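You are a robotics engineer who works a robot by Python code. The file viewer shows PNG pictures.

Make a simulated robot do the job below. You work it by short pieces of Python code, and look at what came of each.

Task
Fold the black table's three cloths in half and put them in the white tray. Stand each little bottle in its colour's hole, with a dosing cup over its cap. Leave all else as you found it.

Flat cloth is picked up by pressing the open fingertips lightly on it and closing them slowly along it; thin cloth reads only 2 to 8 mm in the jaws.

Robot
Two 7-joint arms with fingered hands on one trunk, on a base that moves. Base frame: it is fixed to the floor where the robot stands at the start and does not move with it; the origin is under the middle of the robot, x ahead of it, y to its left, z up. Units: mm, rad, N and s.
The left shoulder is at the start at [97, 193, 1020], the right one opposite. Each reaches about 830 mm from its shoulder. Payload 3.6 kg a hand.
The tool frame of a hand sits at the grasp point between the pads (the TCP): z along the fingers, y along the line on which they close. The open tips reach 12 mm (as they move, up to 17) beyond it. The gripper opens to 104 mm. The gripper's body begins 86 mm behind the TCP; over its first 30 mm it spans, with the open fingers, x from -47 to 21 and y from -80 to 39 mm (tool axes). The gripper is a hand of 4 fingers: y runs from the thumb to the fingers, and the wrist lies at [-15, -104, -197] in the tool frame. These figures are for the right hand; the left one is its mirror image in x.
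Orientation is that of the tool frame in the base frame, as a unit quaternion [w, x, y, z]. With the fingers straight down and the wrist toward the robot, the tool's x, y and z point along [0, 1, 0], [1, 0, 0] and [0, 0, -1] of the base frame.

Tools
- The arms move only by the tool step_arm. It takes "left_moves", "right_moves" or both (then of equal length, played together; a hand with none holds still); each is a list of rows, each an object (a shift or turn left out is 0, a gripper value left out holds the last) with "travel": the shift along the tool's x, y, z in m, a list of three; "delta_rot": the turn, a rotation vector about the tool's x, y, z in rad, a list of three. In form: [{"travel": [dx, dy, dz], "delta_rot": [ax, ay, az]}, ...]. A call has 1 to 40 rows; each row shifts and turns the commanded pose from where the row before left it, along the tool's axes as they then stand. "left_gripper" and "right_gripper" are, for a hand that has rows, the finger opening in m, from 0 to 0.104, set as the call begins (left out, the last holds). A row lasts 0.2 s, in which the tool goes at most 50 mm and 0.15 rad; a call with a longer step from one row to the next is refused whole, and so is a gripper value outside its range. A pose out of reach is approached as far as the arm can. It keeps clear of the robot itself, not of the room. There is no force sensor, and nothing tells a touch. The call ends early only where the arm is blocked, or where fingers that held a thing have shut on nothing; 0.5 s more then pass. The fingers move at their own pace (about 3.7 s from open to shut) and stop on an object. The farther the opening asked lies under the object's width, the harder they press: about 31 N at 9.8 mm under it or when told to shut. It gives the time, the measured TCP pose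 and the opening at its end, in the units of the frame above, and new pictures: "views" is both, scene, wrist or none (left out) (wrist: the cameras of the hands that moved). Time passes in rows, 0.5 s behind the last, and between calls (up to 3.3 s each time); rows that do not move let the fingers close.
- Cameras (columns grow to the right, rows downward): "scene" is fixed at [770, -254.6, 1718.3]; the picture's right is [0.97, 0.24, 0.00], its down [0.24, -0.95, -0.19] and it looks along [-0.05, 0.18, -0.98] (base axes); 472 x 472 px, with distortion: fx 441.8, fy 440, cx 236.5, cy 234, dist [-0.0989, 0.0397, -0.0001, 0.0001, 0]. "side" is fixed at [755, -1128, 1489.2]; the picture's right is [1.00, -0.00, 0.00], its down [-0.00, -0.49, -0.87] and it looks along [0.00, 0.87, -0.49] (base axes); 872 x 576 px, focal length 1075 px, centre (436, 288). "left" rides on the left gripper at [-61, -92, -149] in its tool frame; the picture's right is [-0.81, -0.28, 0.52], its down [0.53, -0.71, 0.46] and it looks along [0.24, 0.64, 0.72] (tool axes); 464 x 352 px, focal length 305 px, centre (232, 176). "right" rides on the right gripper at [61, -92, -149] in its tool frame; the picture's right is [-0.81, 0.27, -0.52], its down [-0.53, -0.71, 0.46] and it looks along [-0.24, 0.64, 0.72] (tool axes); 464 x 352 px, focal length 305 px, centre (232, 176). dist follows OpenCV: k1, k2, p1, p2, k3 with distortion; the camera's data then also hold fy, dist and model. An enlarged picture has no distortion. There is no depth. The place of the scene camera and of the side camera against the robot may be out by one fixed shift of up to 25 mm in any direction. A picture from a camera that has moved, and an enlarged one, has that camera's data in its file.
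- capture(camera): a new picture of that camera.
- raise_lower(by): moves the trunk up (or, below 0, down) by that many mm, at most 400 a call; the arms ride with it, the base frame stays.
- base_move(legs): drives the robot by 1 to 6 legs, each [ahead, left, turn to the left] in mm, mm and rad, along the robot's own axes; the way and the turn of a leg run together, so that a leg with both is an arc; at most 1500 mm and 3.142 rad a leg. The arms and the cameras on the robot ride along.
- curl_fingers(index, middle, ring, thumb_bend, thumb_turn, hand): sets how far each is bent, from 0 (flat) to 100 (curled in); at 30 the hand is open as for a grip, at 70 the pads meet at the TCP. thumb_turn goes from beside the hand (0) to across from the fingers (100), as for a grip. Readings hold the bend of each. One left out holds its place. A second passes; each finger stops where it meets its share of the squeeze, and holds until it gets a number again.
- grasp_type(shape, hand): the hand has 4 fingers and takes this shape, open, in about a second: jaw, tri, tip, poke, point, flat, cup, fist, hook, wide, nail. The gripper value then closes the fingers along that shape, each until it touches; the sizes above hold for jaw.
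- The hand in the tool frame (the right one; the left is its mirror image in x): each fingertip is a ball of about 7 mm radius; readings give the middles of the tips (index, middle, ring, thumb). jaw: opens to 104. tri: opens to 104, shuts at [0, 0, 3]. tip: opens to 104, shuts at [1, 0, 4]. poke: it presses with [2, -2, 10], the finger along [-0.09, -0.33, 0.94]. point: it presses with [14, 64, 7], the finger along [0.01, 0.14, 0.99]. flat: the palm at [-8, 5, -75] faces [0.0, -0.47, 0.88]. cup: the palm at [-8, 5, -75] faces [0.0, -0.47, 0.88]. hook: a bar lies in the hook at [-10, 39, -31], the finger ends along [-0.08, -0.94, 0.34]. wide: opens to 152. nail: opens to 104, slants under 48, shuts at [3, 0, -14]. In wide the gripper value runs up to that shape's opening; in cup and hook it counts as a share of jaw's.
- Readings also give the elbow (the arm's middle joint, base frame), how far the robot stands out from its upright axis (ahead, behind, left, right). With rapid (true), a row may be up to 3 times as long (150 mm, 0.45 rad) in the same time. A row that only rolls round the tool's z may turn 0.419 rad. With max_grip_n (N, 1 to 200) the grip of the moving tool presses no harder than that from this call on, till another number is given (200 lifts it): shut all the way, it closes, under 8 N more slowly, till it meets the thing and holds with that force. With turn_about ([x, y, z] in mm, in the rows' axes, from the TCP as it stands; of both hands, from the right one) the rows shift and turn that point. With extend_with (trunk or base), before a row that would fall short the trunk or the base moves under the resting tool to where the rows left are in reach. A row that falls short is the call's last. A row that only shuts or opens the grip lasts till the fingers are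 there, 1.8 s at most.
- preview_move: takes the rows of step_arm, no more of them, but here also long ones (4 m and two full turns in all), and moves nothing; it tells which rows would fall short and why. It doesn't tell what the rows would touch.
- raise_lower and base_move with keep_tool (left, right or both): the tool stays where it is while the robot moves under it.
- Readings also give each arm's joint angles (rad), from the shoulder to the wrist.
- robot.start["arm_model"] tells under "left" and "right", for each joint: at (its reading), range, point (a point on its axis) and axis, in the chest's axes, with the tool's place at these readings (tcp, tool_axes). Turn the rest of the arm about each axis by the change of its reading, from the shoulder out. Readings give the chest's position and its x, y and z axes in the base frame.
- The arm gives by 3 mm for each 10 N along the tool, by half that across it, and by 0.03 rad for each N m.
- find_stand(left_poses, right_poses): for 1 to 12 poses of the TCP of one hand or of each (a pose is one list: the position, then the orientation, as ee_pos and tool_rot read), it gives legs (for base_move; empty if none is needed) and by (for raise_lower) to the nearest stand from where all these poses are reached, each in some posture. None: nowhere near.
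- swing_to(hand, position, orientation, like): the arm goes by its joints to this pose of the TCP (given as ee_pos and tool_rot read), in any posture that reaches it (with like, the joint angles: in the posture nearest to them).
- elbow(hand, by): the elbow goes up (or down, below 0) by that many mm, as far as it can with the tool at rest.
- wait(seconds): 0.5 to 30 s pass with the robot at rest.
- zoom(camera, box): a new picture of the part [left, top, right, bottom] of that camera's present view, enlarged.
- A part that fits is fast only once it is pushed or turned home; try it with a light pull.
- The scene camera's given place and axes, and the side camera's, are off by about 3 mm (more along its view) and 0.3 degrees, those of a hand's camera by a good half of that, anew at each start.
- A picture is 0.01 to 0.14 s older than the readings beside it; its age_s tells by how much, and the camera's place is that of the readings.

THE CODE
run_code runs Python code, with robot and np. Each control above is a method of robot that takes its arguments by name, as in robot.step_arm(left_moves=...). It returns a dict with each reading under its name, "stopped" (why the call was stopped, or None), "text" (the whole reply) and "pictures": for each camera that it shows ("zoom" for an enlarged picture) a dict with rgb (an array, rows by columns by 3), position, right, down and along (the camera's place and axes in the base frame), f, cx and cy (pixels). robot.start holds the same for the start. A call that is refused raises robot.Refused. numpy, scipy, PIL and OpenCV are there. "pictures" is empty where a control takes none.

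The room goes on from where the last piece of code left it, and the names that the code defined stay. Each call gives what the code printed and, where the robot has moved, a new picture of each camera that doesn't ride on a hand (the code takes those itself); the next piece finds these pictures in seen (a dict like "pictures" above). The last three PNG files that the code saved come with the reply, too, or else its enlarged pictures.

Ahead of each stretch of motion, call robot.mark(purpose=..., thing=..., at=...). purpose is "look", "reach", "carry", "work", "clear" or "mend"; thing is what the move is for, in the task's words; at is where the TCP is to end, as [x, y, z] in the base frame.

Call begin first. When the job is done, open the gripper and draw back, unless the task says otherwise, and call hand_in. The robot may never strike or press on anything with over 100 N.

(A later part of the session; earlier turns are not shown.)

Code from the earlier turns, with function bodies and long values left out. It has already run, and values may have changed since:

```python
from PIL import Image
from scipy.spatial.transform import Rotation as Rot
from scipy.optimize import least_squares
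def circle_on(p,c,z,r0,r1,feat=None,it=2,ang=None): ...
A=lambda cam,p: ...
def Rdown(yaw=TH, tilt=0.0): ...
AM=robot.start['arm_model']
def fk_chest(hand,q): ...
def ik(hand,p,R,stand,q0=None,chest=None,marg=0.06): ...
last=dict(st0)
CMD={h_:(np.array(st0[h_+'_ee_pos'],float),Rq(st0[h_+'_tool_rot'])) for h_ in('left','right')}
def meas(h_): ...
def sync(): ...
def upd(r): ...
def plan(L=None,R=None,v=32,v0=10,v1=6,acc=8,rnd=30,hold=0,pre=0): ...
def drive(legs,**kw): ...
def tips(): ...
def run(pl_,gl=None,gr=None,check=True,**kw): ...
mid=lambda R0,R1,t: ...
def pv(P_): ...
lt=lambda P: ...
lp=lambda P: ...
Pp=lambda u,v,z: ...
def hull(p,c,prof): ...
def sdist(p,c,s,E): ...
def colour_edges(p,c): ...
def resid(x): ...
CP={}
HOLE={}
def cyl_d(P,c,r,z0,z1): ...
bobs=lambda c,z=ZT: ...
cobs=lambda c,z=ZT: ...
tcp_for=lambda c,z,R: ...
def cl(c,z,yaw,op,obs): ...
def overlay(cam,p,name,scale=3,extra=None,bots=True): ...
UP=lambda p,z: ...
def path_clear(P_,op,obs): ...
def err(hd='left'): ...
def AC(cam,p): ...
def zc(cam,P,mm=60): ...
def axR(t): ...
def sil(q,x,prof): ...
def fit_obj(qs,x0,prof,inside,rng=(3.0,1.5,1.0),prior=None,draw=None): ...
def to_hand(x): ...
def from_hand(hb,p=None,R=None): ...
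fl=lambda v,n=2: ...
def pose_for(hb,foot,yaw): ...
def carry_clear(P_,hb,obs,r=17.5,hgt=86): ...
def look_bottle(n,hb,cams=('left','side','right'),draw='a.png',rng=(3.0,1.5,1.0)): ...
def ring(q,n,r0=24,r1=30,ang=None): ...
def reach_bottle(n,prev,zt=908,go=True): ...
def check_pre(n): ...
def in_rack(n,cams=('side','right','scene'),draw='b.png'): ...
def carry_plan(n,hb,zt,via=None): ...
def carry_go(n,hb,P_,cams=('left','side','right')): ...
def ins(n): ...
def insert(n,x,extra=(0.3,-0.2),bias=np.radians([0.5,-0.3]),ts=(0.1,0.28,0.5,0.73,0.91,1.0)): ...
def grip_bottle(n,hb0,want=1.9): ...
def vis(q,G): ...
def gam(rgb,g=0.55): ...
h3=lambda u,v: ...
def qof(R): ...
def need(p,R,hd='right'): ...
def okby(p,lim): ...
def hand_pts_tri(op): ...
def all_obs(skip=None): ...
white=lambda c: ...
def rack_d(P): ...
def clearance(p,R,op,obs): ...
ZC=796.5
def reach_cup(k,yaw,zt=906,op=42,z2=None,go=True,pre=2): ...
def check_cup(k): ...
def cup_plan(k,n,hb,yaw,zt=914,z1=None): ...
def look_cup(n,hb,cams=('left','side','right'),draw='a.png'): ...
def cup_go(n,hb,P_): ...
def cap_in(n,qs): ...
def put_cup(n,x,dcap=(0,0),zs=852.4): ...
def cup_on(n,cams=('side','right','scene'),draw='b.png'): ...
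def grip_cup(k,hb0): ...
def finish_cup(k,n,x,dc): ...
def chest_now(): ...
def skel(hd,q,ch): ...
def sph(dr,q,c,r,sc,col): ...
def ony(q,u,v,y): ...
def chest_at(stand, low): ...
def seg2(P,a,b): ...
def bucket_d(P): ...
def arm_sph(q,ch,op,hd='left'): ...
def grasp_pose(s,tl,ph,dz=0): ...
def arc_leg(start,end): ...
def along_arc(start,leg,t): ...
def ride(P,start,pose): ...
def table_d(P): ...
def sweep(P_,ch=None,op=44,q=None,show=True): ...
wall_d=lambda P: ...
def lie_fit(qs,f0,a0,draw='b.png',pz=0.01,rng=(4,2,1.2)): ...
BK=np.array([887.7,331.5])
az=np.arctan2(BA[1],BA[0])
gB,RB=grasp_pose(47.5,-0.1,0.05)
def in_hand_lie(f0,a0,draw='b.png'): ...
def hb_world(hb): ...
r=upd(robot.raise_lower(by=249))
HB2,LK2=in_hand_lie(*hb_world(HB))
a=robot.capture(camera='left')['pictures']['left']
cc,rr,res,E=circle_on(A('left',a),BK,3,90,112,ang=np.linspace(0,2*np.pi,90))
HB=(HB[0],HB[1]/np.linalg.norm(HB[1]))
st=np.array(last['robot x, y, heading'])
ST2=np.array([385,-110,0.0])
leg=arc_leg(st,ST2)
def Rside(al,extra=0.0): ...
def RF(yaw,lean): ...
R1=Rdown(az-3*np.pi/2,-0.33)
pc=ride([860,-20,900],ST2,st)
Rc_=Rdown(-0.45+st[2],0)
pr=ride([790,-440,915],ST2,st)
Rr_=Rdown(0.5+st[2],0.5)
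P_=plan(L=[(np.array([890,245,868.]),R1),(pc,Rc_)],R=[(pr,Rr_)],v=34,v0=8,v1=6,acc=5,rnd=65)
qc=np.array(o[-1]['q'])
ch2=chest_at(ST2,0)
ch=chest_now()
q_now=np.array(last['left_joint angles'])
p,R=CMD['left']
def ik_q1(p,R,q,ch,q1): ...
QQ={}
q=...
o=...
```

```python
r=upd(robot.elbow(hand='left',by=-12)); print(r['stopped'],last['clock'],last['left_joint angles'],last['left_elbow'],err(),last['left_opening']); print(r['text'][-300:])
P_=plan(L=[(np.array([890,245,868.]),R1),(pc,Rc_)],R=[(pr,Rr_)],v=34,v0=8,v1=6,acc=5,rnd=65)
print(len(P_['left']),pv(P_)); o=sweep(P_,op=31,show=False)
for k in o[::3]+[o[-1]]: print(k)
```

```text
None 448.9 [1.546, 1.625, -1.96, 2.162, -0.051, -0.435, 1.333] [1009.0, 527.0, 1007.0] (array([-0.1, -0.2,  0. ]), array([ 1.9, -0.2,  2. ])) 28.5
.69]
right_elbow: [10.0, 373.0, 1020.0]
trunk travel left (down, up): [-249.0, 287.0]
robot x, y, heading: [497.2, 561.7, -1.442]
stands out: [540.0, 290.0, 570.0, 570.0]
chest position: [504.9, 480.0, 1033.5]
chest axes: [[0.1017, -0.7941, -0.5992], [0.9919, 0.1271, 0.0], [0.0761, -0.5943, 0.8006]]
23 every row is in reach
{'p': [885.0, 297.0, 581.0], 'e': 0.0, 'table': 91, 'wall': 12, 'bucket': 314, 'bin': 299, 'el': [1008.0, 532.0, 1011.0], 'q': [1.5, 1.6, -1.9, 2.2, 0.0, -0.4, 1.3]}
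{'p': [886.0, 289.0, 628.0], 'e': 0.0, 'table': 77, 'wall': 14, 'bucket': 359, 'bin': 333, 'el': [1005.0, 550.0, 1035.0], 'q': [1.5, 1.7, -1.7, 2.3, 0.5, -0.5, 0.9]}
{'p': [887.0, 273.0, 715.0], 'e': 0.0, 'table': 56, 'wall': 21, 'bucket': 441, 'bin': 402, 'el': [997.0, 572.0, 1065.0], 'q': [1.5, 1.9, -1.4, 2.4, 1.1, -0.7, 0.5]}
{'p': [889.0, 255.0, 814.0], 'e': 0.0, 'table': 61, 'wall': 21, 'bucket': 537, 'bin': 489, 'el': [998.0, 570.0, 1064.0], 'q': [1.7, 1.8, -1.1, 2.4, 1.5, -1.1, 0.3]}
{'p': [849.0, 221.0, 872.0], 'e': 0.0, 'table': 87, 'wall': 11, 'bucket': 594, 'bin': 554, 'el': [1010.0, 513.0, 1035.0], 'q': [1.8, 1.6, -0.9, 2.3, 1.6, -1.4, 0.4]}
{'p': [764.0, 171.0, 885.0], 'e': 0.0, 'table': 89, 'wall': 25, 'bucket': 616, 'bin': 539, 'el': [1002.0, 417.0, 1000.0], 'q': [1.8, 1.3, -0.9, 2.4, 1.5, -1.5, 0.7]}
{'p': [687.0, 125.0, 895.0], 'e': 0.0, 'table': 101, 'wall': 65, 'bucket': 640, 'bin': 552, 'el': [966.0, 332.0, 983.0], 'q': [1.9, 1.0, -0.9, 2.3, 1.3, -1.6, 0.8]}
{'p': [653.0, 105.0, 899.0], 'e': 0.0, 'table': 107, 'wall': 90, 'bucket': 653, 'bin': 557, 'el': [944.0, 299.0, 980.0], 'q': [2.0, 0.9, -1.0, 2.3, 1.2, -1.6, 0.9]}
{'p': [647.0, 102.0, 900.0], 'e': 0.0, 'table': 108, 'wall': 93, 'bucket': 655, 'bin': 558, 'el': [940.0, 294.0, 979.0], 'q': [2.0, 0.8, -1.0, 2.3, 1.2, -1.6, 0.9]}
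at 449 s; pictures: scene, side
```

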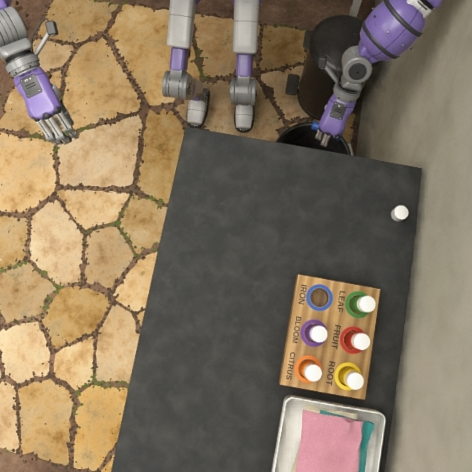

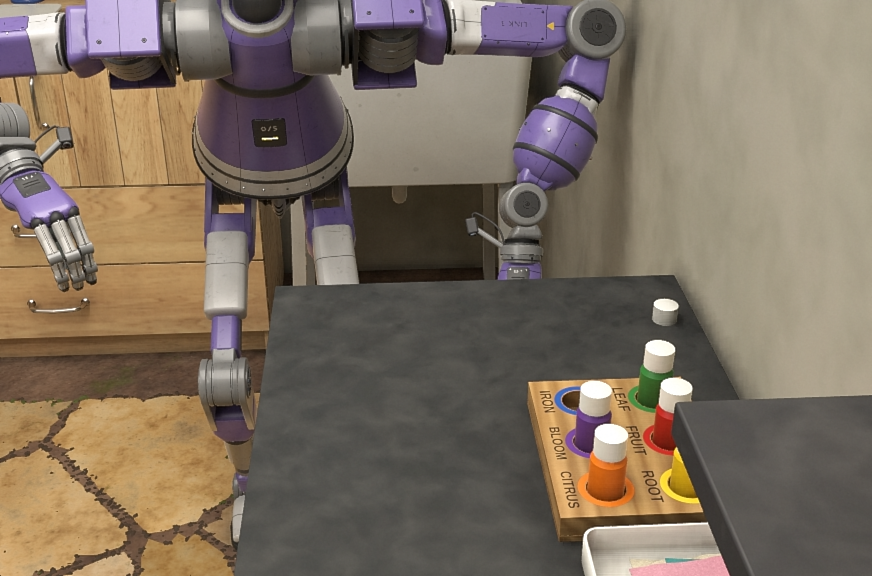

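```python
print(last['left_fingertips'])
HB2,LK3=in_hand_lie(*hb_world(HB))
qc=np.array(o[-1]['q'])
def eval_stand(ST2):
    ch2=chest_at(ST2,0); p0=ride(pc,st,ST2); print('stand',ST2,'hand arrives at',p0.round())
    for al in (-0.5,-0.8,-1.1):
        R=Rside(al,0.05); p=np.array([*HOLE['blue'],793.])-R@HB[0]; q=qc
        for t in np.linspace(0,1,14): q,e,el=ik('left',p0*(1-t)+p*t,mid(Rdown(-0.45,0),R,t),None,q,ch2)
        S=arm_sph(q,ch2,44); P=S[:,:3]; r_=S[:,3]
        print('  ',al,fl(p,0),'ik',round(e,1),fl(q,1),el.round(),'table',int((table_d(P)-r_).min()),'rack',int((rack_d(P)-r_).min()),'bottles',int(min((cyl_d(P,c,r,z0,z1)-r_).min() for c,r,z0,z1 in all_obs())))
    for yw,ln in ((-1.3,0.25),(-1.45,0.25)):
        R=RF(yw,ln); p=tcp_for(CP['F'],ZC,R); q,e,el=ik('left',p,R,None,qc,ch2); S=arm_sph(q,ch2,42)
        print('   F',yw,ln,'ik',round(e,1),fl(q,1),el.round(),'wall',int((wall_d(S[:,:3])-S[:,3]).min()))
for s_ in ([385,-110,0.],[380,-160,0.],[370,-60,-0.15]): eval_stand(np.array(s_,float))
```

```text
[[-9.5, 20.5, 4.1], [8.7, 19.9, 4.0], [24.8, -3.3, -66.3], [-0.4, -23.8, 3.2]]
shift [2.0, -1.1, -1.2] [(25, 0.08)] in hand: s=47 [0.74, -0.23, -1.96] axis [-0.998, 0.001, -0.059]
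stand [ 385. -110.    0.] hand arrives at [860. -20. 900.]
   -0.5 [928.0, -175.0, 838.0] ik 0.0 [1.2, 0.2, -1.3, 2.0, -0.8, -1.7, 2.7] [665. 104. 767.] table -70 rack -4 bottles 19
   -0.8 [927.0, -177.0, 838.0] ik 0.0 [1.0, 0.2, -1.0, 2.1, -0.7, -1.1, 2.5] [596. 131. 733.] table -71 rack -3 bottles 24
   -1.1 [926.0, -178.0, 838.0] ik 0.0 [0.9, 0.3, -0.7, 2.1, -0.3, -0.7, 2.1] [570. 149. 727.] table -75 rack -3 bottles 19
   F -1.3 0.25 ik 0.0 [1.8, 0.6, -0.9, 1.3, 1.4, -1.2, -0.9] [735. 245. 929.] wall 14
   F -1.45 0.25 ik 0.0 [1.8, 0.6, -0.9, 1.2, 1.5, -1.3, -1.1] [742. 235. 933.] wall 18
stand [ 380. -160.    0.] hand arrives at [855. -70. 900.]
   -0.5 [928.0, -175.0, 838.0] ik 0.0 [1.3, 0.3, -1.3, 2.1, -0.8, -1.7, 2.8] [667. 108. 783.] table -55 rack -4 bottles 19
   -0.8 [927.0, -177.0, 838.0] ik 0.0 [0.9, 0.3, -0.8, 2.2, -0.6, -1.0, 2.4] [568. 114. 732.] table -71 rack -3 bottles 24
   -1.1 [926.0, -178.0, 838.0] ik 0.0 [0.8, 0.4, -0.6, 2.2, -0.1, -0.7, 2.0] [552. 136. 735.] table -70 rack -3 bottles 19
   F -1.3 0.25 ik 0.0 [1.8, 0.7, -1.0, 1.2, 1.6, -1.2, -1.0] [721. 215. 945.] wall 14
   F -1.45 0.25 ik 0.0 [1.8, 0.6, -0.9, 1.1, 1.6, -1.3, -1.3] [731. 201. 943.] wall 18
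stand [370.  -60.   -0.1] hand arrives at [853. -42. 900.]
   -0.5 [928.0, -175.0, 838.0] ik 0.0 [1.3, 0.2, -1.3, 1.9, -0.8, -1.8, 2.8] [700. 111. 783.] table -54 rack -4 bottles 19
   -0.8 [927.0, -177.0, 838.0] ik 0.0 [1.1, 0.3, -1.1, 2.1, -0.7, -1.3, 2.6] [654. 160. 754.] table -55 rack -3 bottles 24
   -1.1 [926.0, -178.0, 838.0] ik 0.0 [0.9, 0.4, -0.8, 2.1, -0.4, -0.9, 2.3] [616. 188. 741.] table -65 rack -3 bottles 19
   F -1.3 0.25 ik 0.0 [1.8, 0.8, -0.9, 1.4, 1.4, -1.2, -0.8] [750. 276. 932.] wall 14
   F -1.45 0.25 ik 0.0 [1.8, 0.7, -1.0, 1.3, 1.6, -1.2, -1.0] [756. 273. 943.] wall 18
at 449 s; pictures: b.png
```

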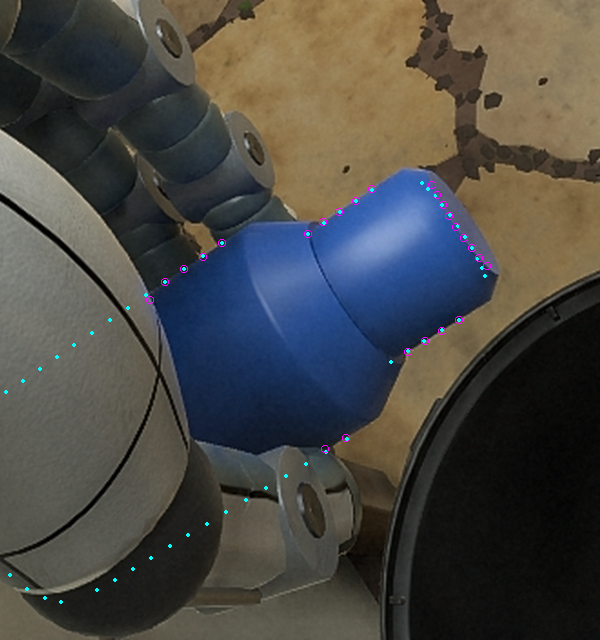

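```python
rg=np.array(AM['left']['range'])
def postures(p,R,ch,seed,q1s=(1.4,1.7,2.0,2.3)):
    out=[]; q=np.array(seed,float)
    for q1 in q1s:
        q,e,el=ik_q1(p,R,q,ch,q1); qq=q.copy(); qq[4]=(qq[4]+np.pi)%(2*np.pi)-np.pi; qq[6]=(qq[6]+np.pi)%(2*np.pi)-np.pi
        S=arm_sph(qq,ch,44); out.append((fl(qq,2),round(e,1),fl(el,0),'table',int((table_d(S[:,:3])-S[:,3]).min()),'lim',round(float(np.minimum(qq-rg[:,0],rg[:,1]-qq).min()),2)))
    return out
for s_ in ([385,-110,0.],[340,-230,0.],[340,-20,-0.3]):
  ch2=chest_at(np.array(s_,float),0); print(s_)
  for al in (-0.8,-1.1,-1.4):
    R=Rside(al,0.05); p=np.array([*HOLE['blue'],793.])-R@HB[0]; print(' al',al)
    for o_ in postures(p,R,ch2,[1.2,0.3,-1.2,2.1,-0.7,-1.2,2.6],(1.4,1.6,1.8,2.0)): print('    ',o_)
```

```text
[385, -110, 0.0]
 al -0.8
     ([1.4, 0.4, -1.4, 2.11, -0.61, -1.44, 2.86], np.float64(0.0), [692.0, 178.0, 808.0], 'table', -18, 'lim', 0.14)
     ([1.6, 0.42, -1.6, 2.11, -0.52, -1.54, 3.03], np.float64(0.0), [726.0, 182.0, 849.0], 'table', -1, 'lim', -0.03)
     ([1.8, 0.39, -1.8, 2.11, -0.42, -1.63, -3.08], np.float64(0.0), [754.0, 175.0, 895.0], 'table', 16, 'lim', -0.08)
     ([2.0, 0.33, -2.0, 2.11, -0.3, -1.71, -2.88], np.float64(0.0), [778.0, 158.0, 945.0], 'table', 17, 'lim', 0.12)
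 al -1.1
     ([1.4, 0.59, -1.33, 2.14, -0.48, -0.99, 2.85], np.float64(0.0), [677.0, 232.0, 826.0], 'table', -11, 'lim', 0.15)
     ([1.6, 0.61, -1.54, 2.14, -0.49, -1.07, 3.04], np.float64(0.0), [706.0, 237.0, 865.0], 'table', 4, 'lim', -0.03)
     ([1.8, 0.6, -1.76, 2.14, -0.48, -1.16, -3.07], np.float64(0.0), [732.0, 234.0, 906.0], 'table', 17, 'lim', -0.07)
     ([2.0, 0.54, -1.98, 2.14, -0.46, -1.24, -2.89], np.float64(0.0), [755.0, 221.0, 950.0], 'table', 17, 'lim', 0.11)
 al -1.4
     ([1.4, 0.69, -1.22, 2.05, -0.27, -0.5, 2.73], np.float64(0.0), [667.0, 261.0, 841.0], 'table', -4, 'lim', 0.27)
     ([1.6, 0.73, -1.46, 2.05, -0.45, -0.56, 3.04], np.float64(0.0), [691.0, 269.0, 879.0], 'table', 10, 'lim', -0.03)
     ([1.8, 0.73, -1.69, 2.05, -0.57, -0.64, -3.0], np.float64(0.0), [713.0, 269.0, 917.0], 'table', 17, 'lim', 0.0)
     ([2.0, 0.69, -1.93, 2.05, -0.65, -0.73, -2.78], np.float64(0.0), [733.0, 260.0, 956.0], 'table', 17, 'lim', 0.22)
[340, -230, 0.0]
 al -0.8
     ([1.4, 0.78, -1.28, 2.16, -0.51, -1.14, 2.99], np.float64(0.0), [610.0, 162.0, 852.0], 'table', 0, 'lim', 0.01)
     ([1.6, 0.81, -1.51, 2.16, -0.49, -1.21, 3.13], np.float64(0.0), [633.0, 167.0, 886.0], 'table', 12, 'lim', -0.13)
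     ([1.8, 0.8, -1.74, 2.16, -0.47, -1.28, -3.01], np.float64(0.0), [654.0, 166.0, 921.0], 'table', 17, 'lim', -0.01)
     ([2.0, 0.76, -1.97, 2.16, -0.43, -1.35, -2.86], np.float64(0.0), [676.0, 157.0, 958.0], 'table', 17, 'lim', 0.14)
 al -1.1
     ([1.4, 0.92, -1.21, 2.09, -0.46, -0.64, 3.03], np.float64(0.0), [590.0, 195.0, 875.0], 'table', 8, 'lim', -0.02)
     ([1.6, 0.95, -1.46, 2.09, -0.54, -0.7, -3.07], np.float64(0.0), [608.0, 200.0, 906.0], 'table', 17, 'lim', -0.07)
     ([1.8, 0.95, -1.7, 2.09, -0.59, -0.77, -2.92], np.float64(0.0), [625.0, 199.0, 935.0], 'table', 17, 'lim', 0.09)
     ([2.0, 0.92, -1.94, 2.09, -0.63, -0.85, -2.77], np.float64(0.0), [642.0, 194.0, 966.0], 'table', 17, 'lim', 0.23)
 al -1.4
     ([1.4, 0.95, -1.12, 1.92, -0.33, -0.13, 2.93], np.float64(0.0), [586.0, 202.0, 883.0], 'table', 12, 'lim', 0.08)
     ([1.6, 0.99, -1.38, 1.92, -0.89, -0.2, -2.71], np.float64(0.0), [601.0, 208.0, 913.0], 'table', 17, 'lim', 0.29)
     ([1.8, 1.0, -1.63, 1.92, -1.07, -0.3, -2.45], np.float64(0.0), [615.0, 209.0, 942.0], 'table', 17, 'lim', 0.55)
     ([2.0, 0.98, -1.89, 1.92, -1.14, -0.41, -2.29], np.float64(0.0), [629.0, 206.0, 970.0], 'table', 17, 'lim', 0.6)
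[340, -20, -0.3]
 al -0.8
     ([1.4, 0.45, -1.28, 2.0, -0.6, -1.54, 2.9], np.float64(0.0), [722.0, 180.0, 814.0], 'table', -15, 'lim', 0.1)
     ([1.6, 0.49, -1.5, 2.0, -0.49, -1.64, 3.07], np.float64(0.0), [753.0, 179.0, 856.0], 'table', 1, 'lim', -0.06)
     ([1.8, 0.48, -1.72, 2.0, -0.36, -1.72, -3.04], np.float64(0.0), [778.0, 170.0, 901.0], 'table', 17, 'lim', -0.04)
     ([2.0, 0.43, -1.94, 2.0, -0.21, -1.77, -2.85], np.float64(0.0), [795.0, 152.0, 948.0], 'table', 17, 'lim', 0.15)
 al -1.1
     ([1.4, 0.65, -1.24, 2.07, -0.49, -1.13, 2.92], np.float64(0.0), [720.0, 239.0, 835.0], 'table', -7, 'lim', 0.08)
     ([1.6, 0.69, -1.48, 2.07, -0.47, -1.21, 3.09], np.float64(0.0), [747.0, 239.0, 874.0], 'table', 8, 'lim', -0.09)
     ([1.8, 0.68, -1.71, 2.07, -0.43, -1.29, -3.04], np.float64(0.0), [768.0, 232.0, 913.0], 'table', 17, 'lim', -0.03)
     ([2.0, 0.64, -1.94, 2.07, -0.38, -1.35, -2.87], np.float64(0.0), [786.0, 216.0, 954.0], 'table', 17, 'lim', 0.13)
 al -1.4
     ([1.4, 0.79, -1.18, 2.01, -0.39, -0.66, 2.91], np.float64(0.0), [715.0, 278.0, 855.0], 'table', 1, 'lim', 0.09)
     ([1.6, 0.83, -1.42, 2.01, -0.47, -0.72, 3.13], np.float64(0.0), [736.0, 279.0, 891.0], 'table', 15, 'lim', -0.13)
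     ([1.8, 0.83, -1.67, 2.01, -0.53, -0.79, -2.97], np.float64(0.0), [754.0, 275.0, 926.0], 'table', 17, 'lim', 0.03)
     ([2.0, 0.8, -1.91, 2.01, -0.56, -0.87, -2.79], np.float64(0.0), [770.0, 263.0, 961.0], 'table', 17, 'lim', 0.21)
at 449 s; pictures: none, as the robot has not moved
```

```python
ST2=np.array([380,-130,0.0]); leg=arc_leg(st,ST2); pc=ride([870,-20,915],ST2,st); pr=ride([785,-460,915],ST2,st); print(leg,pc,pr)
for t in (0.25,0.5,0.75,1):
    ps=along_arc(st,leg,t); print(fl(ps,2),{k:fl(ride(v,st,ps),0) for k,v in dict(L=pc,Le=[930,290,980],R=pr,knee=ride([150,110,440],[0,0,0],st)).items()})
P_=plan(L=[(np.array([890,245,870.]),R1),(pc,Rc_)],R=[(pr,Rr_)],v=34,v0=8,v1=6,acc=5,rnd=65)
o=sweep(P_,op=31,show=False); print(len(o),pv(P_),'table',min(k['table'] for k in o),'wall',min(k['wall'] for k in o),o[-1])
robot.mark(purpose='mend',thing='blue little bottle (bring it back to the table)',at=pc.round().tolist())
r=run(P_); print(last['left_joint angles'],last['left_elbow'],last['left_opening'],last['left_fingertips'],last['right_joint angles'],last['right_elbow'])
HB2,LK3=in_hand_lie(*hb_world(HB))
```

```text
[402.49262276320644, -651.890413796642, 1.442] [669.2  89.8 915. ] [222.  117.6 915. ]
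[373.23, 416.96, -1.08] {'L': [701.0, 36.0, 915.0], 'Le': [874.0, 315.0, 980.0], 'R': [272.0, -96.0, 915.0], 'knee': [541.0, 336.0, 440.0]}
[308.24, 237.89, -0.72] {'L': [749.0, -3.0, 915.0], 'Le': [813.0, 320.0, 980.0], 'R': [395.0, -277.0, 915.0], 'knee': [494.0, 221.0, 440.0]}
[310.6, 47.41, -0.36] {'L': [808.0, -23.0, 915.0], 'Le': [754.0, 302.0, 980.0], 'R': [573.0, -404.0, 915.0], 'knee': [490.0, 97.0, 440.0]}
[380.0, -130.0, 0.0] {'L': [870.0, -20.0, 915.0], 'Le': [705.0, 264.0, 980.0], 'R': [785.0, -460.0, 915.0], 'knee': [530.0, -20.0, 440.0]}
22 every row is in reach table 51 wall 11 {'p': [669.0, 90.0, 915.0], 'e': 0.0, 'table': 123, 'wall': 85, 'bucket': 667, 'bin': 559, 'el': [948.0, 303.0, 986.0], 'q': [2.0, 0.9, -0.9, 2.2, 1.2, -1.6, 0.8]}
t 455.2 stopped None
  left [668.1  89.3 914. ] err [-1.1 -0.5 -1. ] rot [ 6. -3. -2.] open 28.2 el [944.0, 299.0, 978.0]
  right [221.2 117.3 915.5] err [-0.8 -0.3  0.5] rot [-2. -5. -2.] open 28.5 el [67.0, 495.0, 1204.0]
[1.937, 0.852, -0.908, 2.22, 1.222, -1.599, 0.764] [944.0, 299.0, 978.0] 28.2 [[-9.5, 20.5, 4.1], [8.4, 20.8, 3.8], [24.8, -3.3, -66.3], [0.2, -23.3, 2.8]] [1.164, 2.346, -0.986, 2.367, -2.307, -0.391, -2.276] [67.0, 495.0, 1204.0]
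shift [0.0, 0.8, -0.8] [(28, 0.06)] in hand: s=47 [-1.48, -1.02, -3.42] axis [-0.996, 0.021, -0.081]
at 455 s; pictures: scene, side, b.png
```

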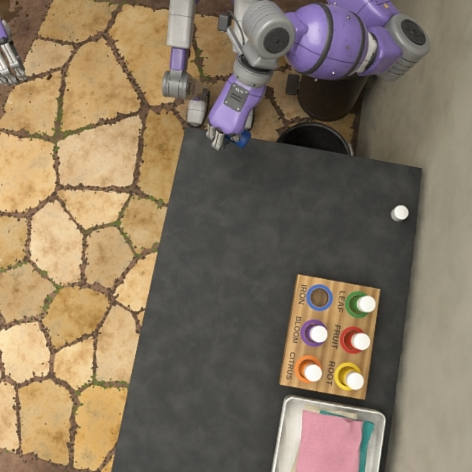

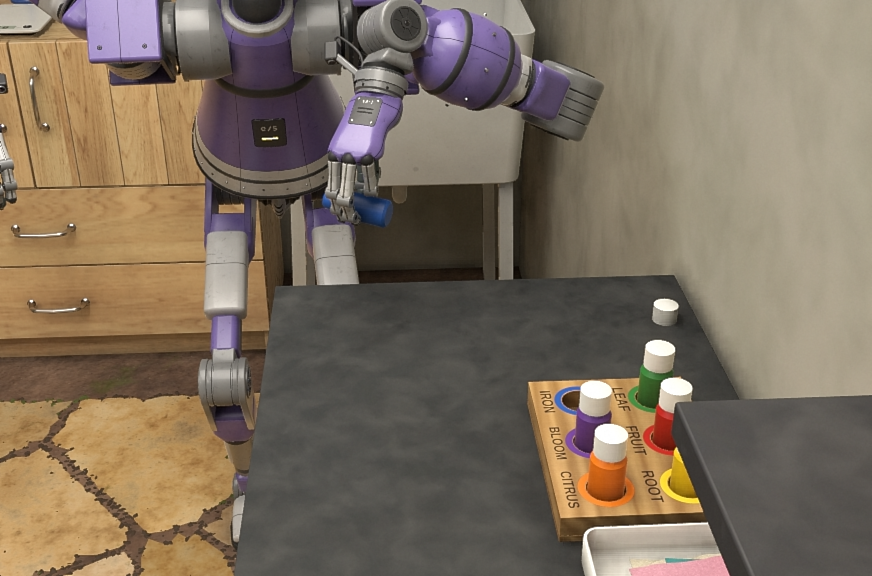

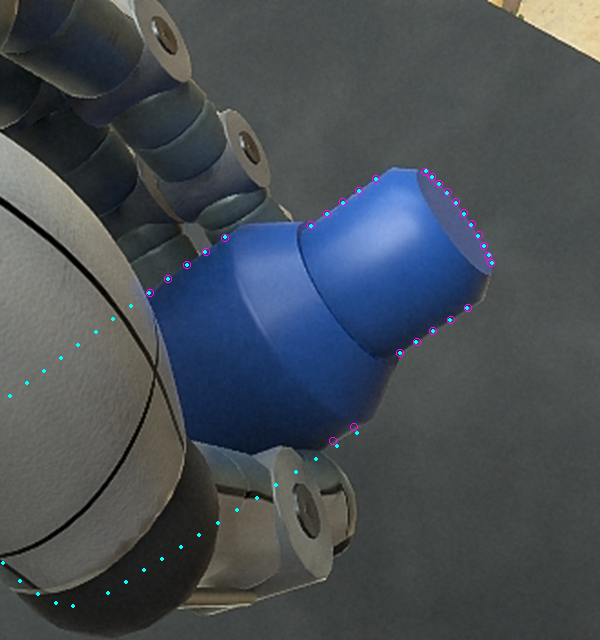

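```python
st=np.array(last['robot x, y, heading']); leg=arc_leg(st,ST2)
robot.mark(purpose='carry',thing='blue little bottle',at=[926,-178,838])
r=drive([leg]); print(meas('left')[0],meas('right')[0],last['left_joint angles'],last['left_opening'],last['chest position'])
a=robot.capture(camera='left')['pictures']['left']; b=robot.capture(camera='right')['pictures']['right']
qa=overlay('left',a,'a.png',scale=2,bots=False); qb=overlay('right',b,'b.png',scale=2,bots=False)
for nm,q in (('L',qa),('R',qb),('scene',zc('scene',[*HOLE['blue'],810])),('side',zc('side',[*HOLE['blue'],810]))):
    try: print(nm,ring(q,'blue'))
    except Exception as e: print(nm,'-')
f0,a0=hb_world(HB); qq=[zc(c,f0+a0*43,60) for c in('left','side','scene')]
f_,a_,info=lie_fit(qq,f0,a0,draw='c.png'); p,R=meas('left'); print('in hand',fl(R.T@(f_-p)),fl(R.T@a_,3),info)
```

```text
base [380.5, -127.2, 0.024] stopped None t 461.5
[866.5  -0.5 914.1] [ 792.8 -442.   915.6] [1.937, 0.852, -0.906, 2.218, 1.222, -1.599, 0.763] 28.2 [460.7, -123.4, 1033.5]
L ([0.49, -1.18], 26.9, 0.14)
R ([0.96, 0.14], 26.8, 0.39)
scene ([-0.03, 0.01], 27.0, 0.01)
side ([0.25, 0.08], 27.2, 0.14)
in hand [46.09, -0.35, 1.34] [-0.997, -0.007, -0.078] [(21, 0.15), (29, 0.12), (29, 0.23)]
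at 461 s; pictures: scene, side, a.png, b.png, c.png
```

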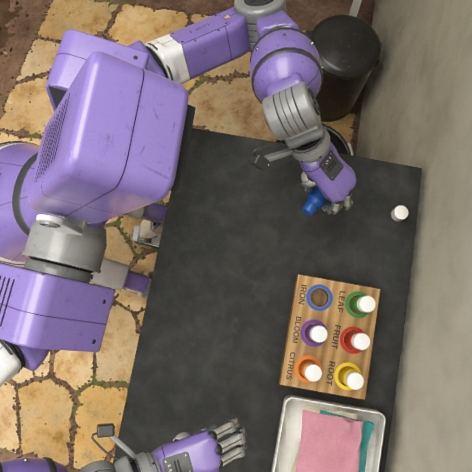

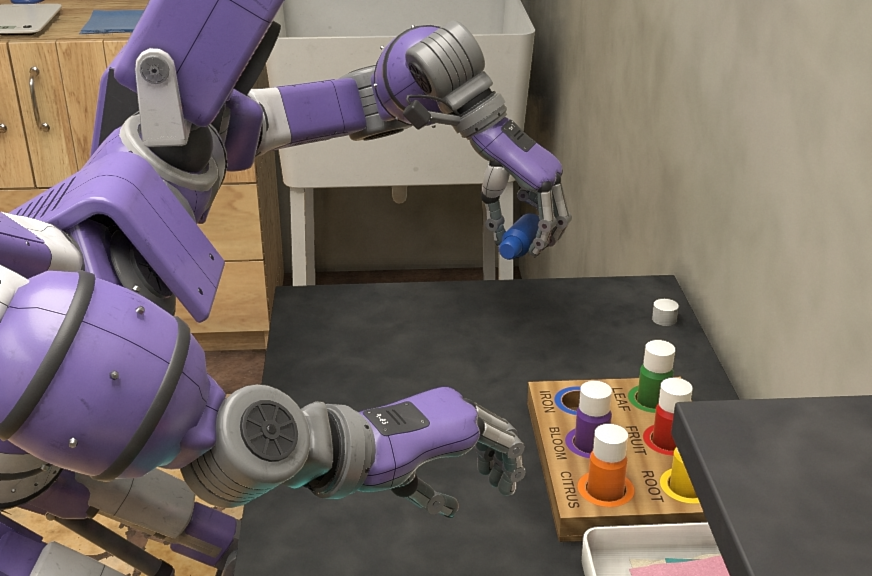

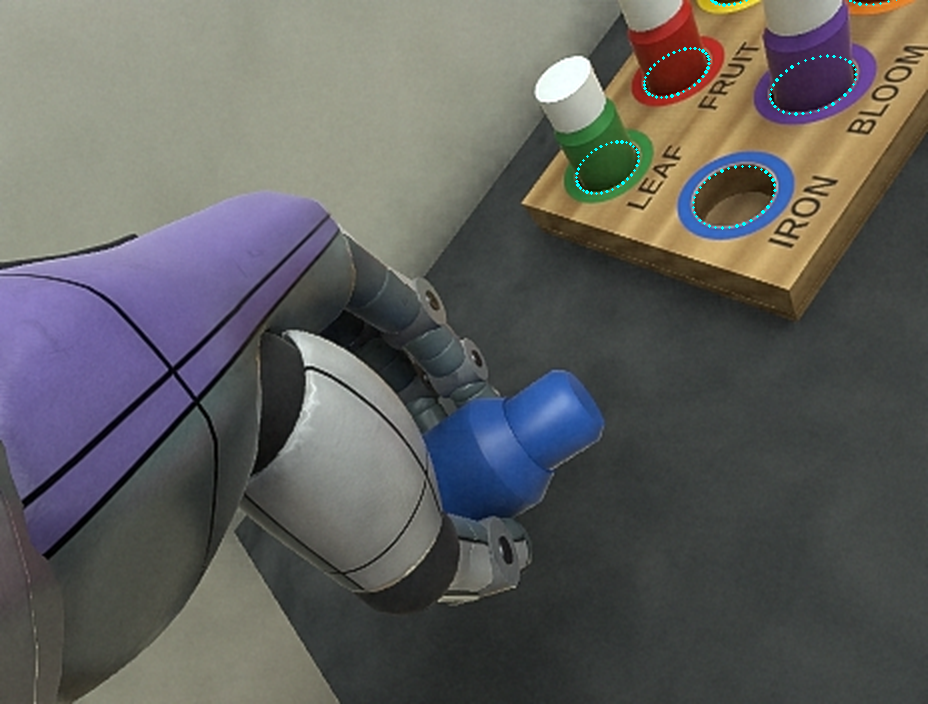

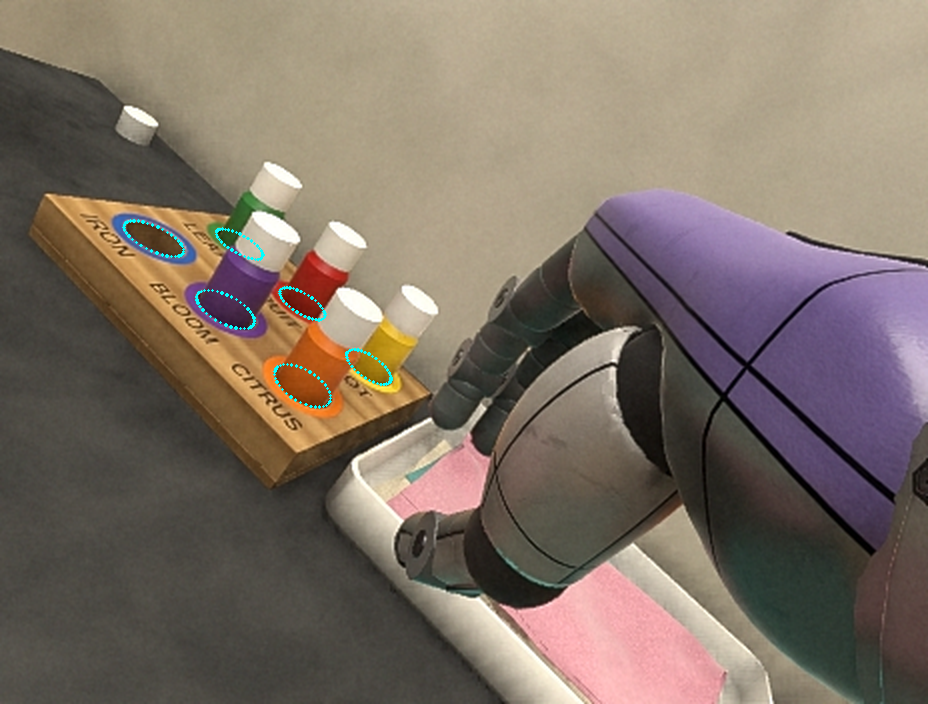

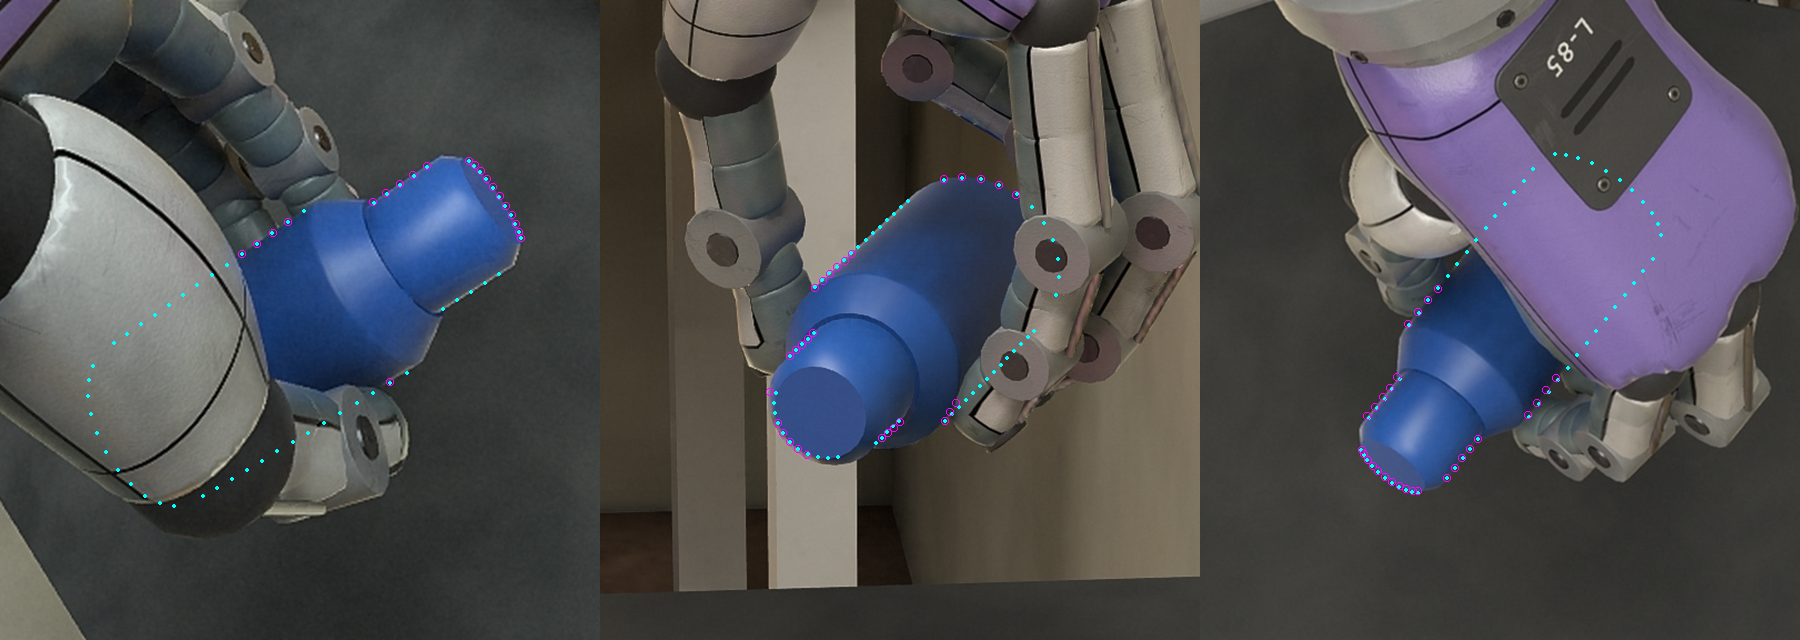

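```python
HB=(np.array([46.1,-0.35,1.3]),np.array([-0.9969,-0.003,-0.078])); ch=chest_now(); q_now=np.array(last['left_joint angles'])
def all_clear(q,ch,op,hb=None,skip=None):
    S=arm_sph(q,ch,op); t,T_,_,_=skel('left',q,ch)
    if hb is not None: S=np.vstack([S,[[*(t+T_@(hb[0]+hb[1]*s_)),r_] for s_,r_ in((12,21),(32,18),(50,18),(75,14))]])
    P=S[:,:3]; r_=S[:,3]
    return dict(p=fl(t,0),table=int((table_d(P)-r_).min()),rack=int((rack_d(P)-r_).min()),things=int(min((cyl_d(P,c,r,z0,z1)-r_).min() for c,r,z0,z1 in all_obs(skip))),wall=int((wall_d(P)-r_).min()))
for al in (-1.15,-1.3):
  R=Rside(al,0.04); p=np.array([905,-130,912.])
  for q1 in (2.1,2.3):
    qh,e,el=ik_q1(p,R,np.array([2,0.6,-1.9,2.1,2.6,0.9,0.3]),ch,q1); print(al,q1,fl(qh,2),round(e,1),el.round())
    print('    ',[ (lambda d:(d['p'],min(d['table'],d['rack'],d['things'],d['wall'])))(all_clear(q_now+(qh-q_now)*t,ch,31,HB)) for t in (0.2,0.4,0.6,0.8,1)])
    p2=np.array([*HOLE['blue'],794.])-R@HB[0]; q=qh
    for t in np.linspace(0,1,6): q,e,el=ik('left',p+(p2-p)*t,R,None,q,ch)
    print('     in hole',fl(q,2),round(e,1),el.round(),all_clear(q,ch,44))
```

```text
-1.15 2.1 [2.1, 0.83, -1.85, 2.36, 2.83, 1.03, 0.12] 0.0 [694. 288. 987.]
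     [([796.0, -116.0, 908.0], 88), ([739.0, -187.0, 951.0], 125), ([752.0, -216.0, 1001.0], 146), ([829.0, -200.0, 995.0], 101), ([905.0, -130.0, 912.0], 48)]
     in hole [2.05, 0.58, -2.02, 2.12, 2.66, 1.12, 0.31] 0.0 [737. 226. 964.] {'p': [925.0, -177.0, 840.0], 'table': 20, 'rack': -1, 'things': 19, 'wall': 146}
-1.15 2.3 [2.3, 0.78, -2.07, 2.36, 2.79, 1.09, 0.29] 0.0 [ 707.  276. 1028.]
     [([795.0, -121.0, 907.0], 86), ([734.0, -195.0, 946.0], 119), ([744.0, -226.0, 990.0], 148), ([822.0, -211.0, 984.0], 96), ([905.0, -130.0, 912.0], 48)]
     in hole [2.1, 0.56, -2.08, 2.12, 2.66, 1.14, 0.36] 0.0 [743. 221. 977.] {'p': [925.0, -177.0, 840.0], 'table': 20, 'rack': -1, 'things': 19, 'wall': 146}
-1.3 2.1 [2.1, 0.91, -1.83, 2.3, 2.78, 0.75, 0.15] 0.0 [677. 304. 990.]
     [([804.0, -99.0, 901.0], 87), ([753.0, -166.0, 930.0], 106), ([760.0, -197.0, 972.0], 139), ([827.0, -189.0, 976.0], 95), ([905.0, -130.0, 912.0], 48)]
     in hole [1.91, 0.7, -1.83, 2.08, 2.59, 0.79, 0.22] 0.0 [710. 254. 937.] {'p': [925.0, -177.0, 840.0], 'table': 20, 'rack': -1, 'things': 14, 'wall': 140}
-1.3 2.3 [2.3, 0.86, -2.06, 2.3, 2.7, 0.81, 0.34] 0.0 [ 689.  295. 1027.]
     [([805.0, -104.0, 900.0], 87), ([752.0, -172.0, 924.0], 99), ([756.0, -206.0, 960.0], 128), ([822.0, -197.0, 964.0], 90), ([905.0, -130.0, 912.0], 48)]
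     in hole [2.09, 0.64, -2.04, 2.08, 2.55, 0.88, 0.41] 0.0 [729. 242. 976.] {'p': [925.0, -177.0, 840.0], 'table': 20, 'rack': -1, 'things': 14, 'wall': 140}
at 461 s; pictures: none, as the robot has not moved
```

```python
R_in=Rside(-1.25,0.04); p_in=np.array([*HOLE['blue'],794.])-R_in@HB[0]
p_h=np.array([p_in[0]-8,p_in[1]+14,890.]); qh,e,el=ik_q1(p_h,R_in,np.array([2,0.6,-1.9,2.1,2.6,0.9,0.3]),ch,2.2); print(fl(qh,2),e,el)
p0=CMD['left'][0]; N=16; ts=np.linspace(0,1,N+1); line=p0+(p_h-p0)*(ts**1.3)[:,None]+np.outer(np.sin(np.pi*ts),[-25,0,25])
def f(x):
    Q=np.vstack([q_now,x.reshape(-1,7),qh]); T_=np.array([skel('left',q,ch)[0] for q in Q])
    return np.r_[(np.diff(Q,axis=0)*100).ravel(),(np.diff(Q,2,axis=0)*300).ravel(),((T_-line)*0.8).ravel()]
x0=(q_now+(qh-q_now)*ts[1:-1,None]).ravel(); lo=np.tile(rg[:,0]+0.12,N-1); hi=np.tile(rg[:,1]-0.12,N-1)
s_=least_squares(f,np.clip(x0,lo+1e-3,hi-1e-3),bounds=(lo,hi),max_nfev=25); Q=np.vstack([q_now,s_.x.reshape(-1,7),qh])
poses=[skel('left',q,ch)[:2] for q in Q]; q=q_now; prev=poses[0]
for (p,R),qq in zip(poses[1:],Q[1:]):
    for t in (0.5,1): q,e,el=ik('left',prev[0]+(p-prev[0])*t,mid(prev[1],R,t),None,q,ch)
    d_=all_clear(q,ch,31,HB); print(fl(qq,1),'follow',fl(q,1),round(e,1),fl(el,0),d_['p'],min(d_['table'],d_['rack'],d_['things']),'step',round(np.linalg.norm(p-prev[0])),round(Rot.from_matrix(prev[1].T@R).magnitude(),3),'up',round((R@HB[1])[2],2)); prev=(p,R)
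```

```text
[2.2, 0.71, -2.01, 2.22, 2.72, 0.95, 0.3] 9.343586785325693e-12 [ 721.1  258.6 1005.6]
[2.0, 0.9, -1.0, 2.2, 1.3, -1.5, 0.7] follow [1.9, 0.9, -0.9, 2.2, 1.3, -1.5, 0.7] 0.0 [676.0, 302.0, 972.0] [864.0, -6.0, 917.0] 112 step 7 0.099 up 0.16
[2.0, 1.0, -1.0, 2.2, 1.4, -1.3, 0.7] follow [1.8, 0.9, -0.8, 2.2, 1.4, -1.4, 0.7] 0.0 [667.0, 308.0, 966.0] [861.0, -12.0, 921.0] 113 step 8 0.106 up 0.25
[2.0, 1.0, -1.1, 2.2, 1.5, -1.2, 0.7] follow [1.8, 0.9, -0.8, 2.2, 1.4, -1.3, 0.6] 0.0 [657.0, 314.0, 958.0] [859.0, -20.0, 924.0] 113 step 8 0.115 up 0.35
[2.1, 1.1, -1.1, 2.2, 1.6, -1.0, 0.6] follow [1.7, 1.0, -0.7, 2.2, 1.5, -1.2, 0.6] 0.0 [647.0, 318.0, 948.0] [857.0, -28.0, 927.0] 112 step 9 0.124 up 0.45
[2.1, 1.1, -1.2, 2.2, 1.7, -0.8, 0.6] follow [1.6, 1.0, -0.7, 2.2, 1.5, -1.1, 0.6] 0.0 [638.0, 322.0, 937.0] [857.0, -37.0, 929.0] 110 step 9 0.132 up 0.56
[2.1, 1.2, -1.3, 2.1, 1.8, -0.7, 0.6] follow [1.6, 1.0, -0.6, 2.1, 1.6, -1.0, 0.6] 0.0 [628.0, 323.0, 925.0] [857.0, -47.0, 930.0] 108 step 10 0.138 up 0.66
[2.1, 1.2, -1.4, 2.1, 1.9, -0.5, 0.6] follow [1.5, 1.0, -0.6, 2.1, 1.6, -0.9, 0.6] 0.0 [620.0, 323.0, 911.0] [859.0, -57.0, 930.0] 104 step 10 0.142 up 0.75
[2.1, 1.2, -1.5, 2.1, 2.0, -0.4, 0.5] follow [1.4, 1.0, -0.6, 2.1, 1.6, -0.8, 0.7] 0.0 [612.0, 320.0, 896.0] [862.0, -67.0, 929.0] 101 step 11 0.143 up 0.83
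[2.1, 1.2, -1.6, 2.2, 2.1, -0.2, 0.5] follow [1.3, 0.9, -0.6, 2.2, 1.6, -0.7, 0.8] 0.0 [605.0, 316.0, 881.0] [866.0, -78.0, 927.0] 95 step 12 0.141 up 0.89
[2.1, 1.1, -1.6, 2.2, 2.1, -0.1, 0.5] follow [1.2, 0.9, -0.6, 2.2, 1.5, -0.6, 0.9] 0.0 [600.0, 309.0, 866.0] [871.0, -90.0, 924.0] 82 step 13 0.137 up 0.94
[2.1, 1.1, -1.7, 2.2, 2.2, 0.1, 0.4] follow [1.2, 0.8, -0.6, 2.2, 1.3, -0.5, 1.1] 0.0 [596.0, 297.0, 845.0] [877.0, -101.0, 920.0] 62 step 14 0.13 up 0.97
[2.1, 1.0, -1.8, 2.2, 2.3, 0.3, 0.4] follow [1.1, 0.7, -0.5, 2.2, 1.1, -0.5, 1.3] 0.0 [591.0, 273.0, 815.0] [884.0, -114.0, 915.0] 35 step 15 0.12 up 0.99
[2.1, 1.0, -1.9, 2.2, 2.4, 0.4, 0.4] follow [1.0, 0.6, -0.5, 2.2, 0.9, -0.6, 1.4] 0.0 [584.0, 239.0, 783.0] [892.0, -126.0, 910.0] 4 step 16 0.108 up 1.0
[2.1, 0.9, -1.9, 2.2, 2.5, 0.6, 0.4] follow [0.9, 0.5, -0.5, 2.2, 0.7, -0.7, 1.5] 0.0 [578.0, 201.0, 758.0] [901.0, -139.0, 904.0] -25 step 17 0.098 up 1.0
[2.2, 0.8, -2.0, 2.2, 2.6, 0.8, 0.3] follow [0.9, 0.3, -0.5, 2.2, 0.5, -0.8, 1.6] 0.0 [572.0, 163.0, 740.0] [910.0, -152.0, 897.0] -46 step 17 0.091 up 1.0
[2.2, 0.7, -2.0, 2.2, 2.7, 0.9, 0.3] follow [0.9, 0.2, -0.5, 2.2, 0.3, -0.8, 1.6] 0.0 [565.0, 127.0, 728.0] [917.0, -163.0, 890.0] -64 step 15 0.092 up 1.0
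at 461 s; pictures: none, as the robot has not moved
```

```python
res=[]
for p_h in ([900,-130,930],[880,-110,930],[905,-150,925],[870,-140,930]):
  p_h=np.array(p_h,float)
  for al in (-1.25,-1.4):
    for ex_ in (0.04,0.35):
      R=Rside(al,ex_)
      for q1 in (2.2,2.4):
        qh,e,el=ik_q1(p_h,R,np.array([2,0.6,-1.9,2.1,2.6,0.9,0.3]),ch,q1)
        lim=np.minimum(qh-rg[:,0],rg[:,1]-qh).min()
        if e>1 or lim<0.12: continue
        D_=[all_clear(q_now+(qh-q_now)*t,ch,31,HB) for t in np.linspace(0,1,11)]; Pp=np.array([d['p'] for d in D_])
        dev=seg2(Pp,p0,p_h).max(); cl_=min(min(d['table'],d['rack'],d['things']) for d in D_)
        q=qh; 
        for t in np.linspace(0,1,8): q,e,el=ik('left',p_h+(p_in-p_h)*t,mid(R,R_in,min(1,t*1.5)),None,q,ch)
        res.append((round(dev),int(Pp[:,2].min()),cl_,p_h.tolist(),al,ex_,fl(qh,2),'then',fl(q,2),fl(el,0),all_clear(q,ch,44)['table']))
res.sort(key=lambda r:r[0])
for r_ in res[:6]+res[-3:]: print(r_)
print([r_ for r_ in res if r_[5]==0.04][:4])
```

```text
(147, 897, 71, [880.0, -110.0, 930.0], -1.4, 0.04, [2.4, 1.0, -2.11, 2.36, 2.62, 0.62, 0.4], 'then', [2.12, 0.61, -2.08, 2.09, 2.59, 0.98, 0.41], [736.0, 234.0, 981.0], 20)
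(154, 901, 65, [870.0, -140.0, 930.0], -1.4, 0.04, [2.4, 0.89, -2.12, 2.39, 2.68, 0.75, 0.37], 'then', [2.13, 0.6, -2.1, 2.09, 2.58, 0.99, 0.42], [737.0, 232.0, 984.0], 20)
(157, 900, 66, [900.0, -130.0, 930.0], -1.4, 0.04, [2.4, 0.89, -2.1, 2.28, 2.65, 0.64, 0.43], 'then', [2.13, 0.6, -2.1, 2.09, 2.58, 0.99, 0.42], [737.0, 232.0, 984.0], 20)
(163, 901, 60, [905.0, -150.0, 925.0], -1.4, 0.04, [2.4, 0.81, -2.11, 2.25, 2.66, 0.7, 0.45], 'then', [2.15, 0.59, -2.12, 2.09, 2.58, 1.0, 0.44], [739.0, 230.0, 989.0], 20)
(154, 901, 65, [870.0, -140.0, 930.0], -1.4, 0.04, [2.4, 0.89, -2.12, 2.39, 2.68, 0.75, 0.37], 'then', [2.13, 0.6, -2.1, 2.09, 2.58, 0.99, 0.42], [737.0, 232.0, 984.0], 20)
(157, 900, 66, [900.0, -130.0, 930.0], -1.4, 0.04, [2.4, 0.89, -2.1, 2.28, 2.65, 0.64, 0.43], 'then', [2.13, 0.6, -2.1, 2.09, 2.58, 0.99, 0.42], [737.0, 232.0, 984.0], 20)
(163, 901, 60, [905.0, -150.0, 925.0], -1.4, 0.04, [2.4, 0.81, -2.11, 2.25, 2.66, 0.7, 0.45], 'then', [2.15, 0.59, -2.12, 2.09, 2.58, 1.0, 0.44], [739.0, 230.0, 989.0], 20)
[(147, 897, 71, [880.0, -110.0, 930.0], -1.4, 0.04, [2.4, 1.0, -2.11, 2.36, 2.62, 0.62, 0.4], 'then', [2.12, 0.61, -2.08, 2.09, 2.59, 0.98, 0.41], [736.0, 234.0, 981.0], 20), (154, 901, 65, [870.0, -140.0, 930.0], -1.4, 0.04, [2.4, 0.89, -2.12, 2.39, 2.68, 0.75, 0.37], 'then', [2.13, 0.6, -2.1, 2.09, 2.58, 0.99, 0.42], [737.0, 232.0, 984.0], 20), (157, 900, 66, [900.0, -130.0, 930.0], -1.4, 0.04, [2.4, 0.89, -2.1, 2.28, 2.65, 0.64, 0.43], 'then', [2.13, 0.6, -2.1, 2.09, 2.58, 0.99, 0.42], [737.0, 232.0, 984.0], 20), (163, 901, 60, [905.0, -150.0, 925.0], -1.4, 0.04, [2.4, 0.81, -2.11, 2.25, 2.66, 0.7, 0.45], 'then', [2.15, 0.59, -2.12, 2.09, 2.58, 1.0, 0.44], [739.0, 230.0, 989.0], 20)]
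at 461 s; pictures: none, as the robot has not moved
```

```python
p_h=np.array([885,-110,930.]); R_h=Rside(-1.4,0.04); qh,e,el=ik_q1(p_h,R_h,np.array([2,0.6,-1.9,2.1,2.6,0.9,0.3]),ch,2.4); print(fl(qh,2),e)
r=upd(robot.swing_to(hand='left',position=p_h.tolist(),orientation=qof(R_h),like=[float(v) for v in qh])); CMD['left']=(p_h,R_h)
print(r['stopped'],last['clock'],err(),last['left_joint angles'],last['left_elbow'],last['left_opening'],last['left_fingertips'])
x,qs=look_bottle('blue',HB,cams=('left','side','right')); hb=to_hand(x); print(fl(hb[0]),fl(hb[1],3))
```

```text
[2.4, 0.99, -2.11, 2.34, 2.62, 0.61, 0.41] 2.526804698220714e-12
None 465.0 (array([ 0.2, -0.2, -0.5]), array([ 2. , -0.1,  1.4])) [2.354, 1.004, -2.061, 2.34, 2.644, 0.6, 0.361] [655.0, 323.0, 1035.0] 29.8 [[-8.2, 19.6, 3.6], [8.9, 21.3, 4.1], [24.8, -3.3, -66.3], [1.8, -23.2, 2.1]]
moved in hand [1.77, 0.0, 1.04] tilt [1.11, -0.93] [(19, 0.07), (43, 0.19), (14, 0.15)] | off hole [-37.25, 67.48] foot z 884.6
[44.99, 1.37, 1.48] [-0.994, -0.04, -0.099]
at 465 s; pictures: scene, side, a.png
```

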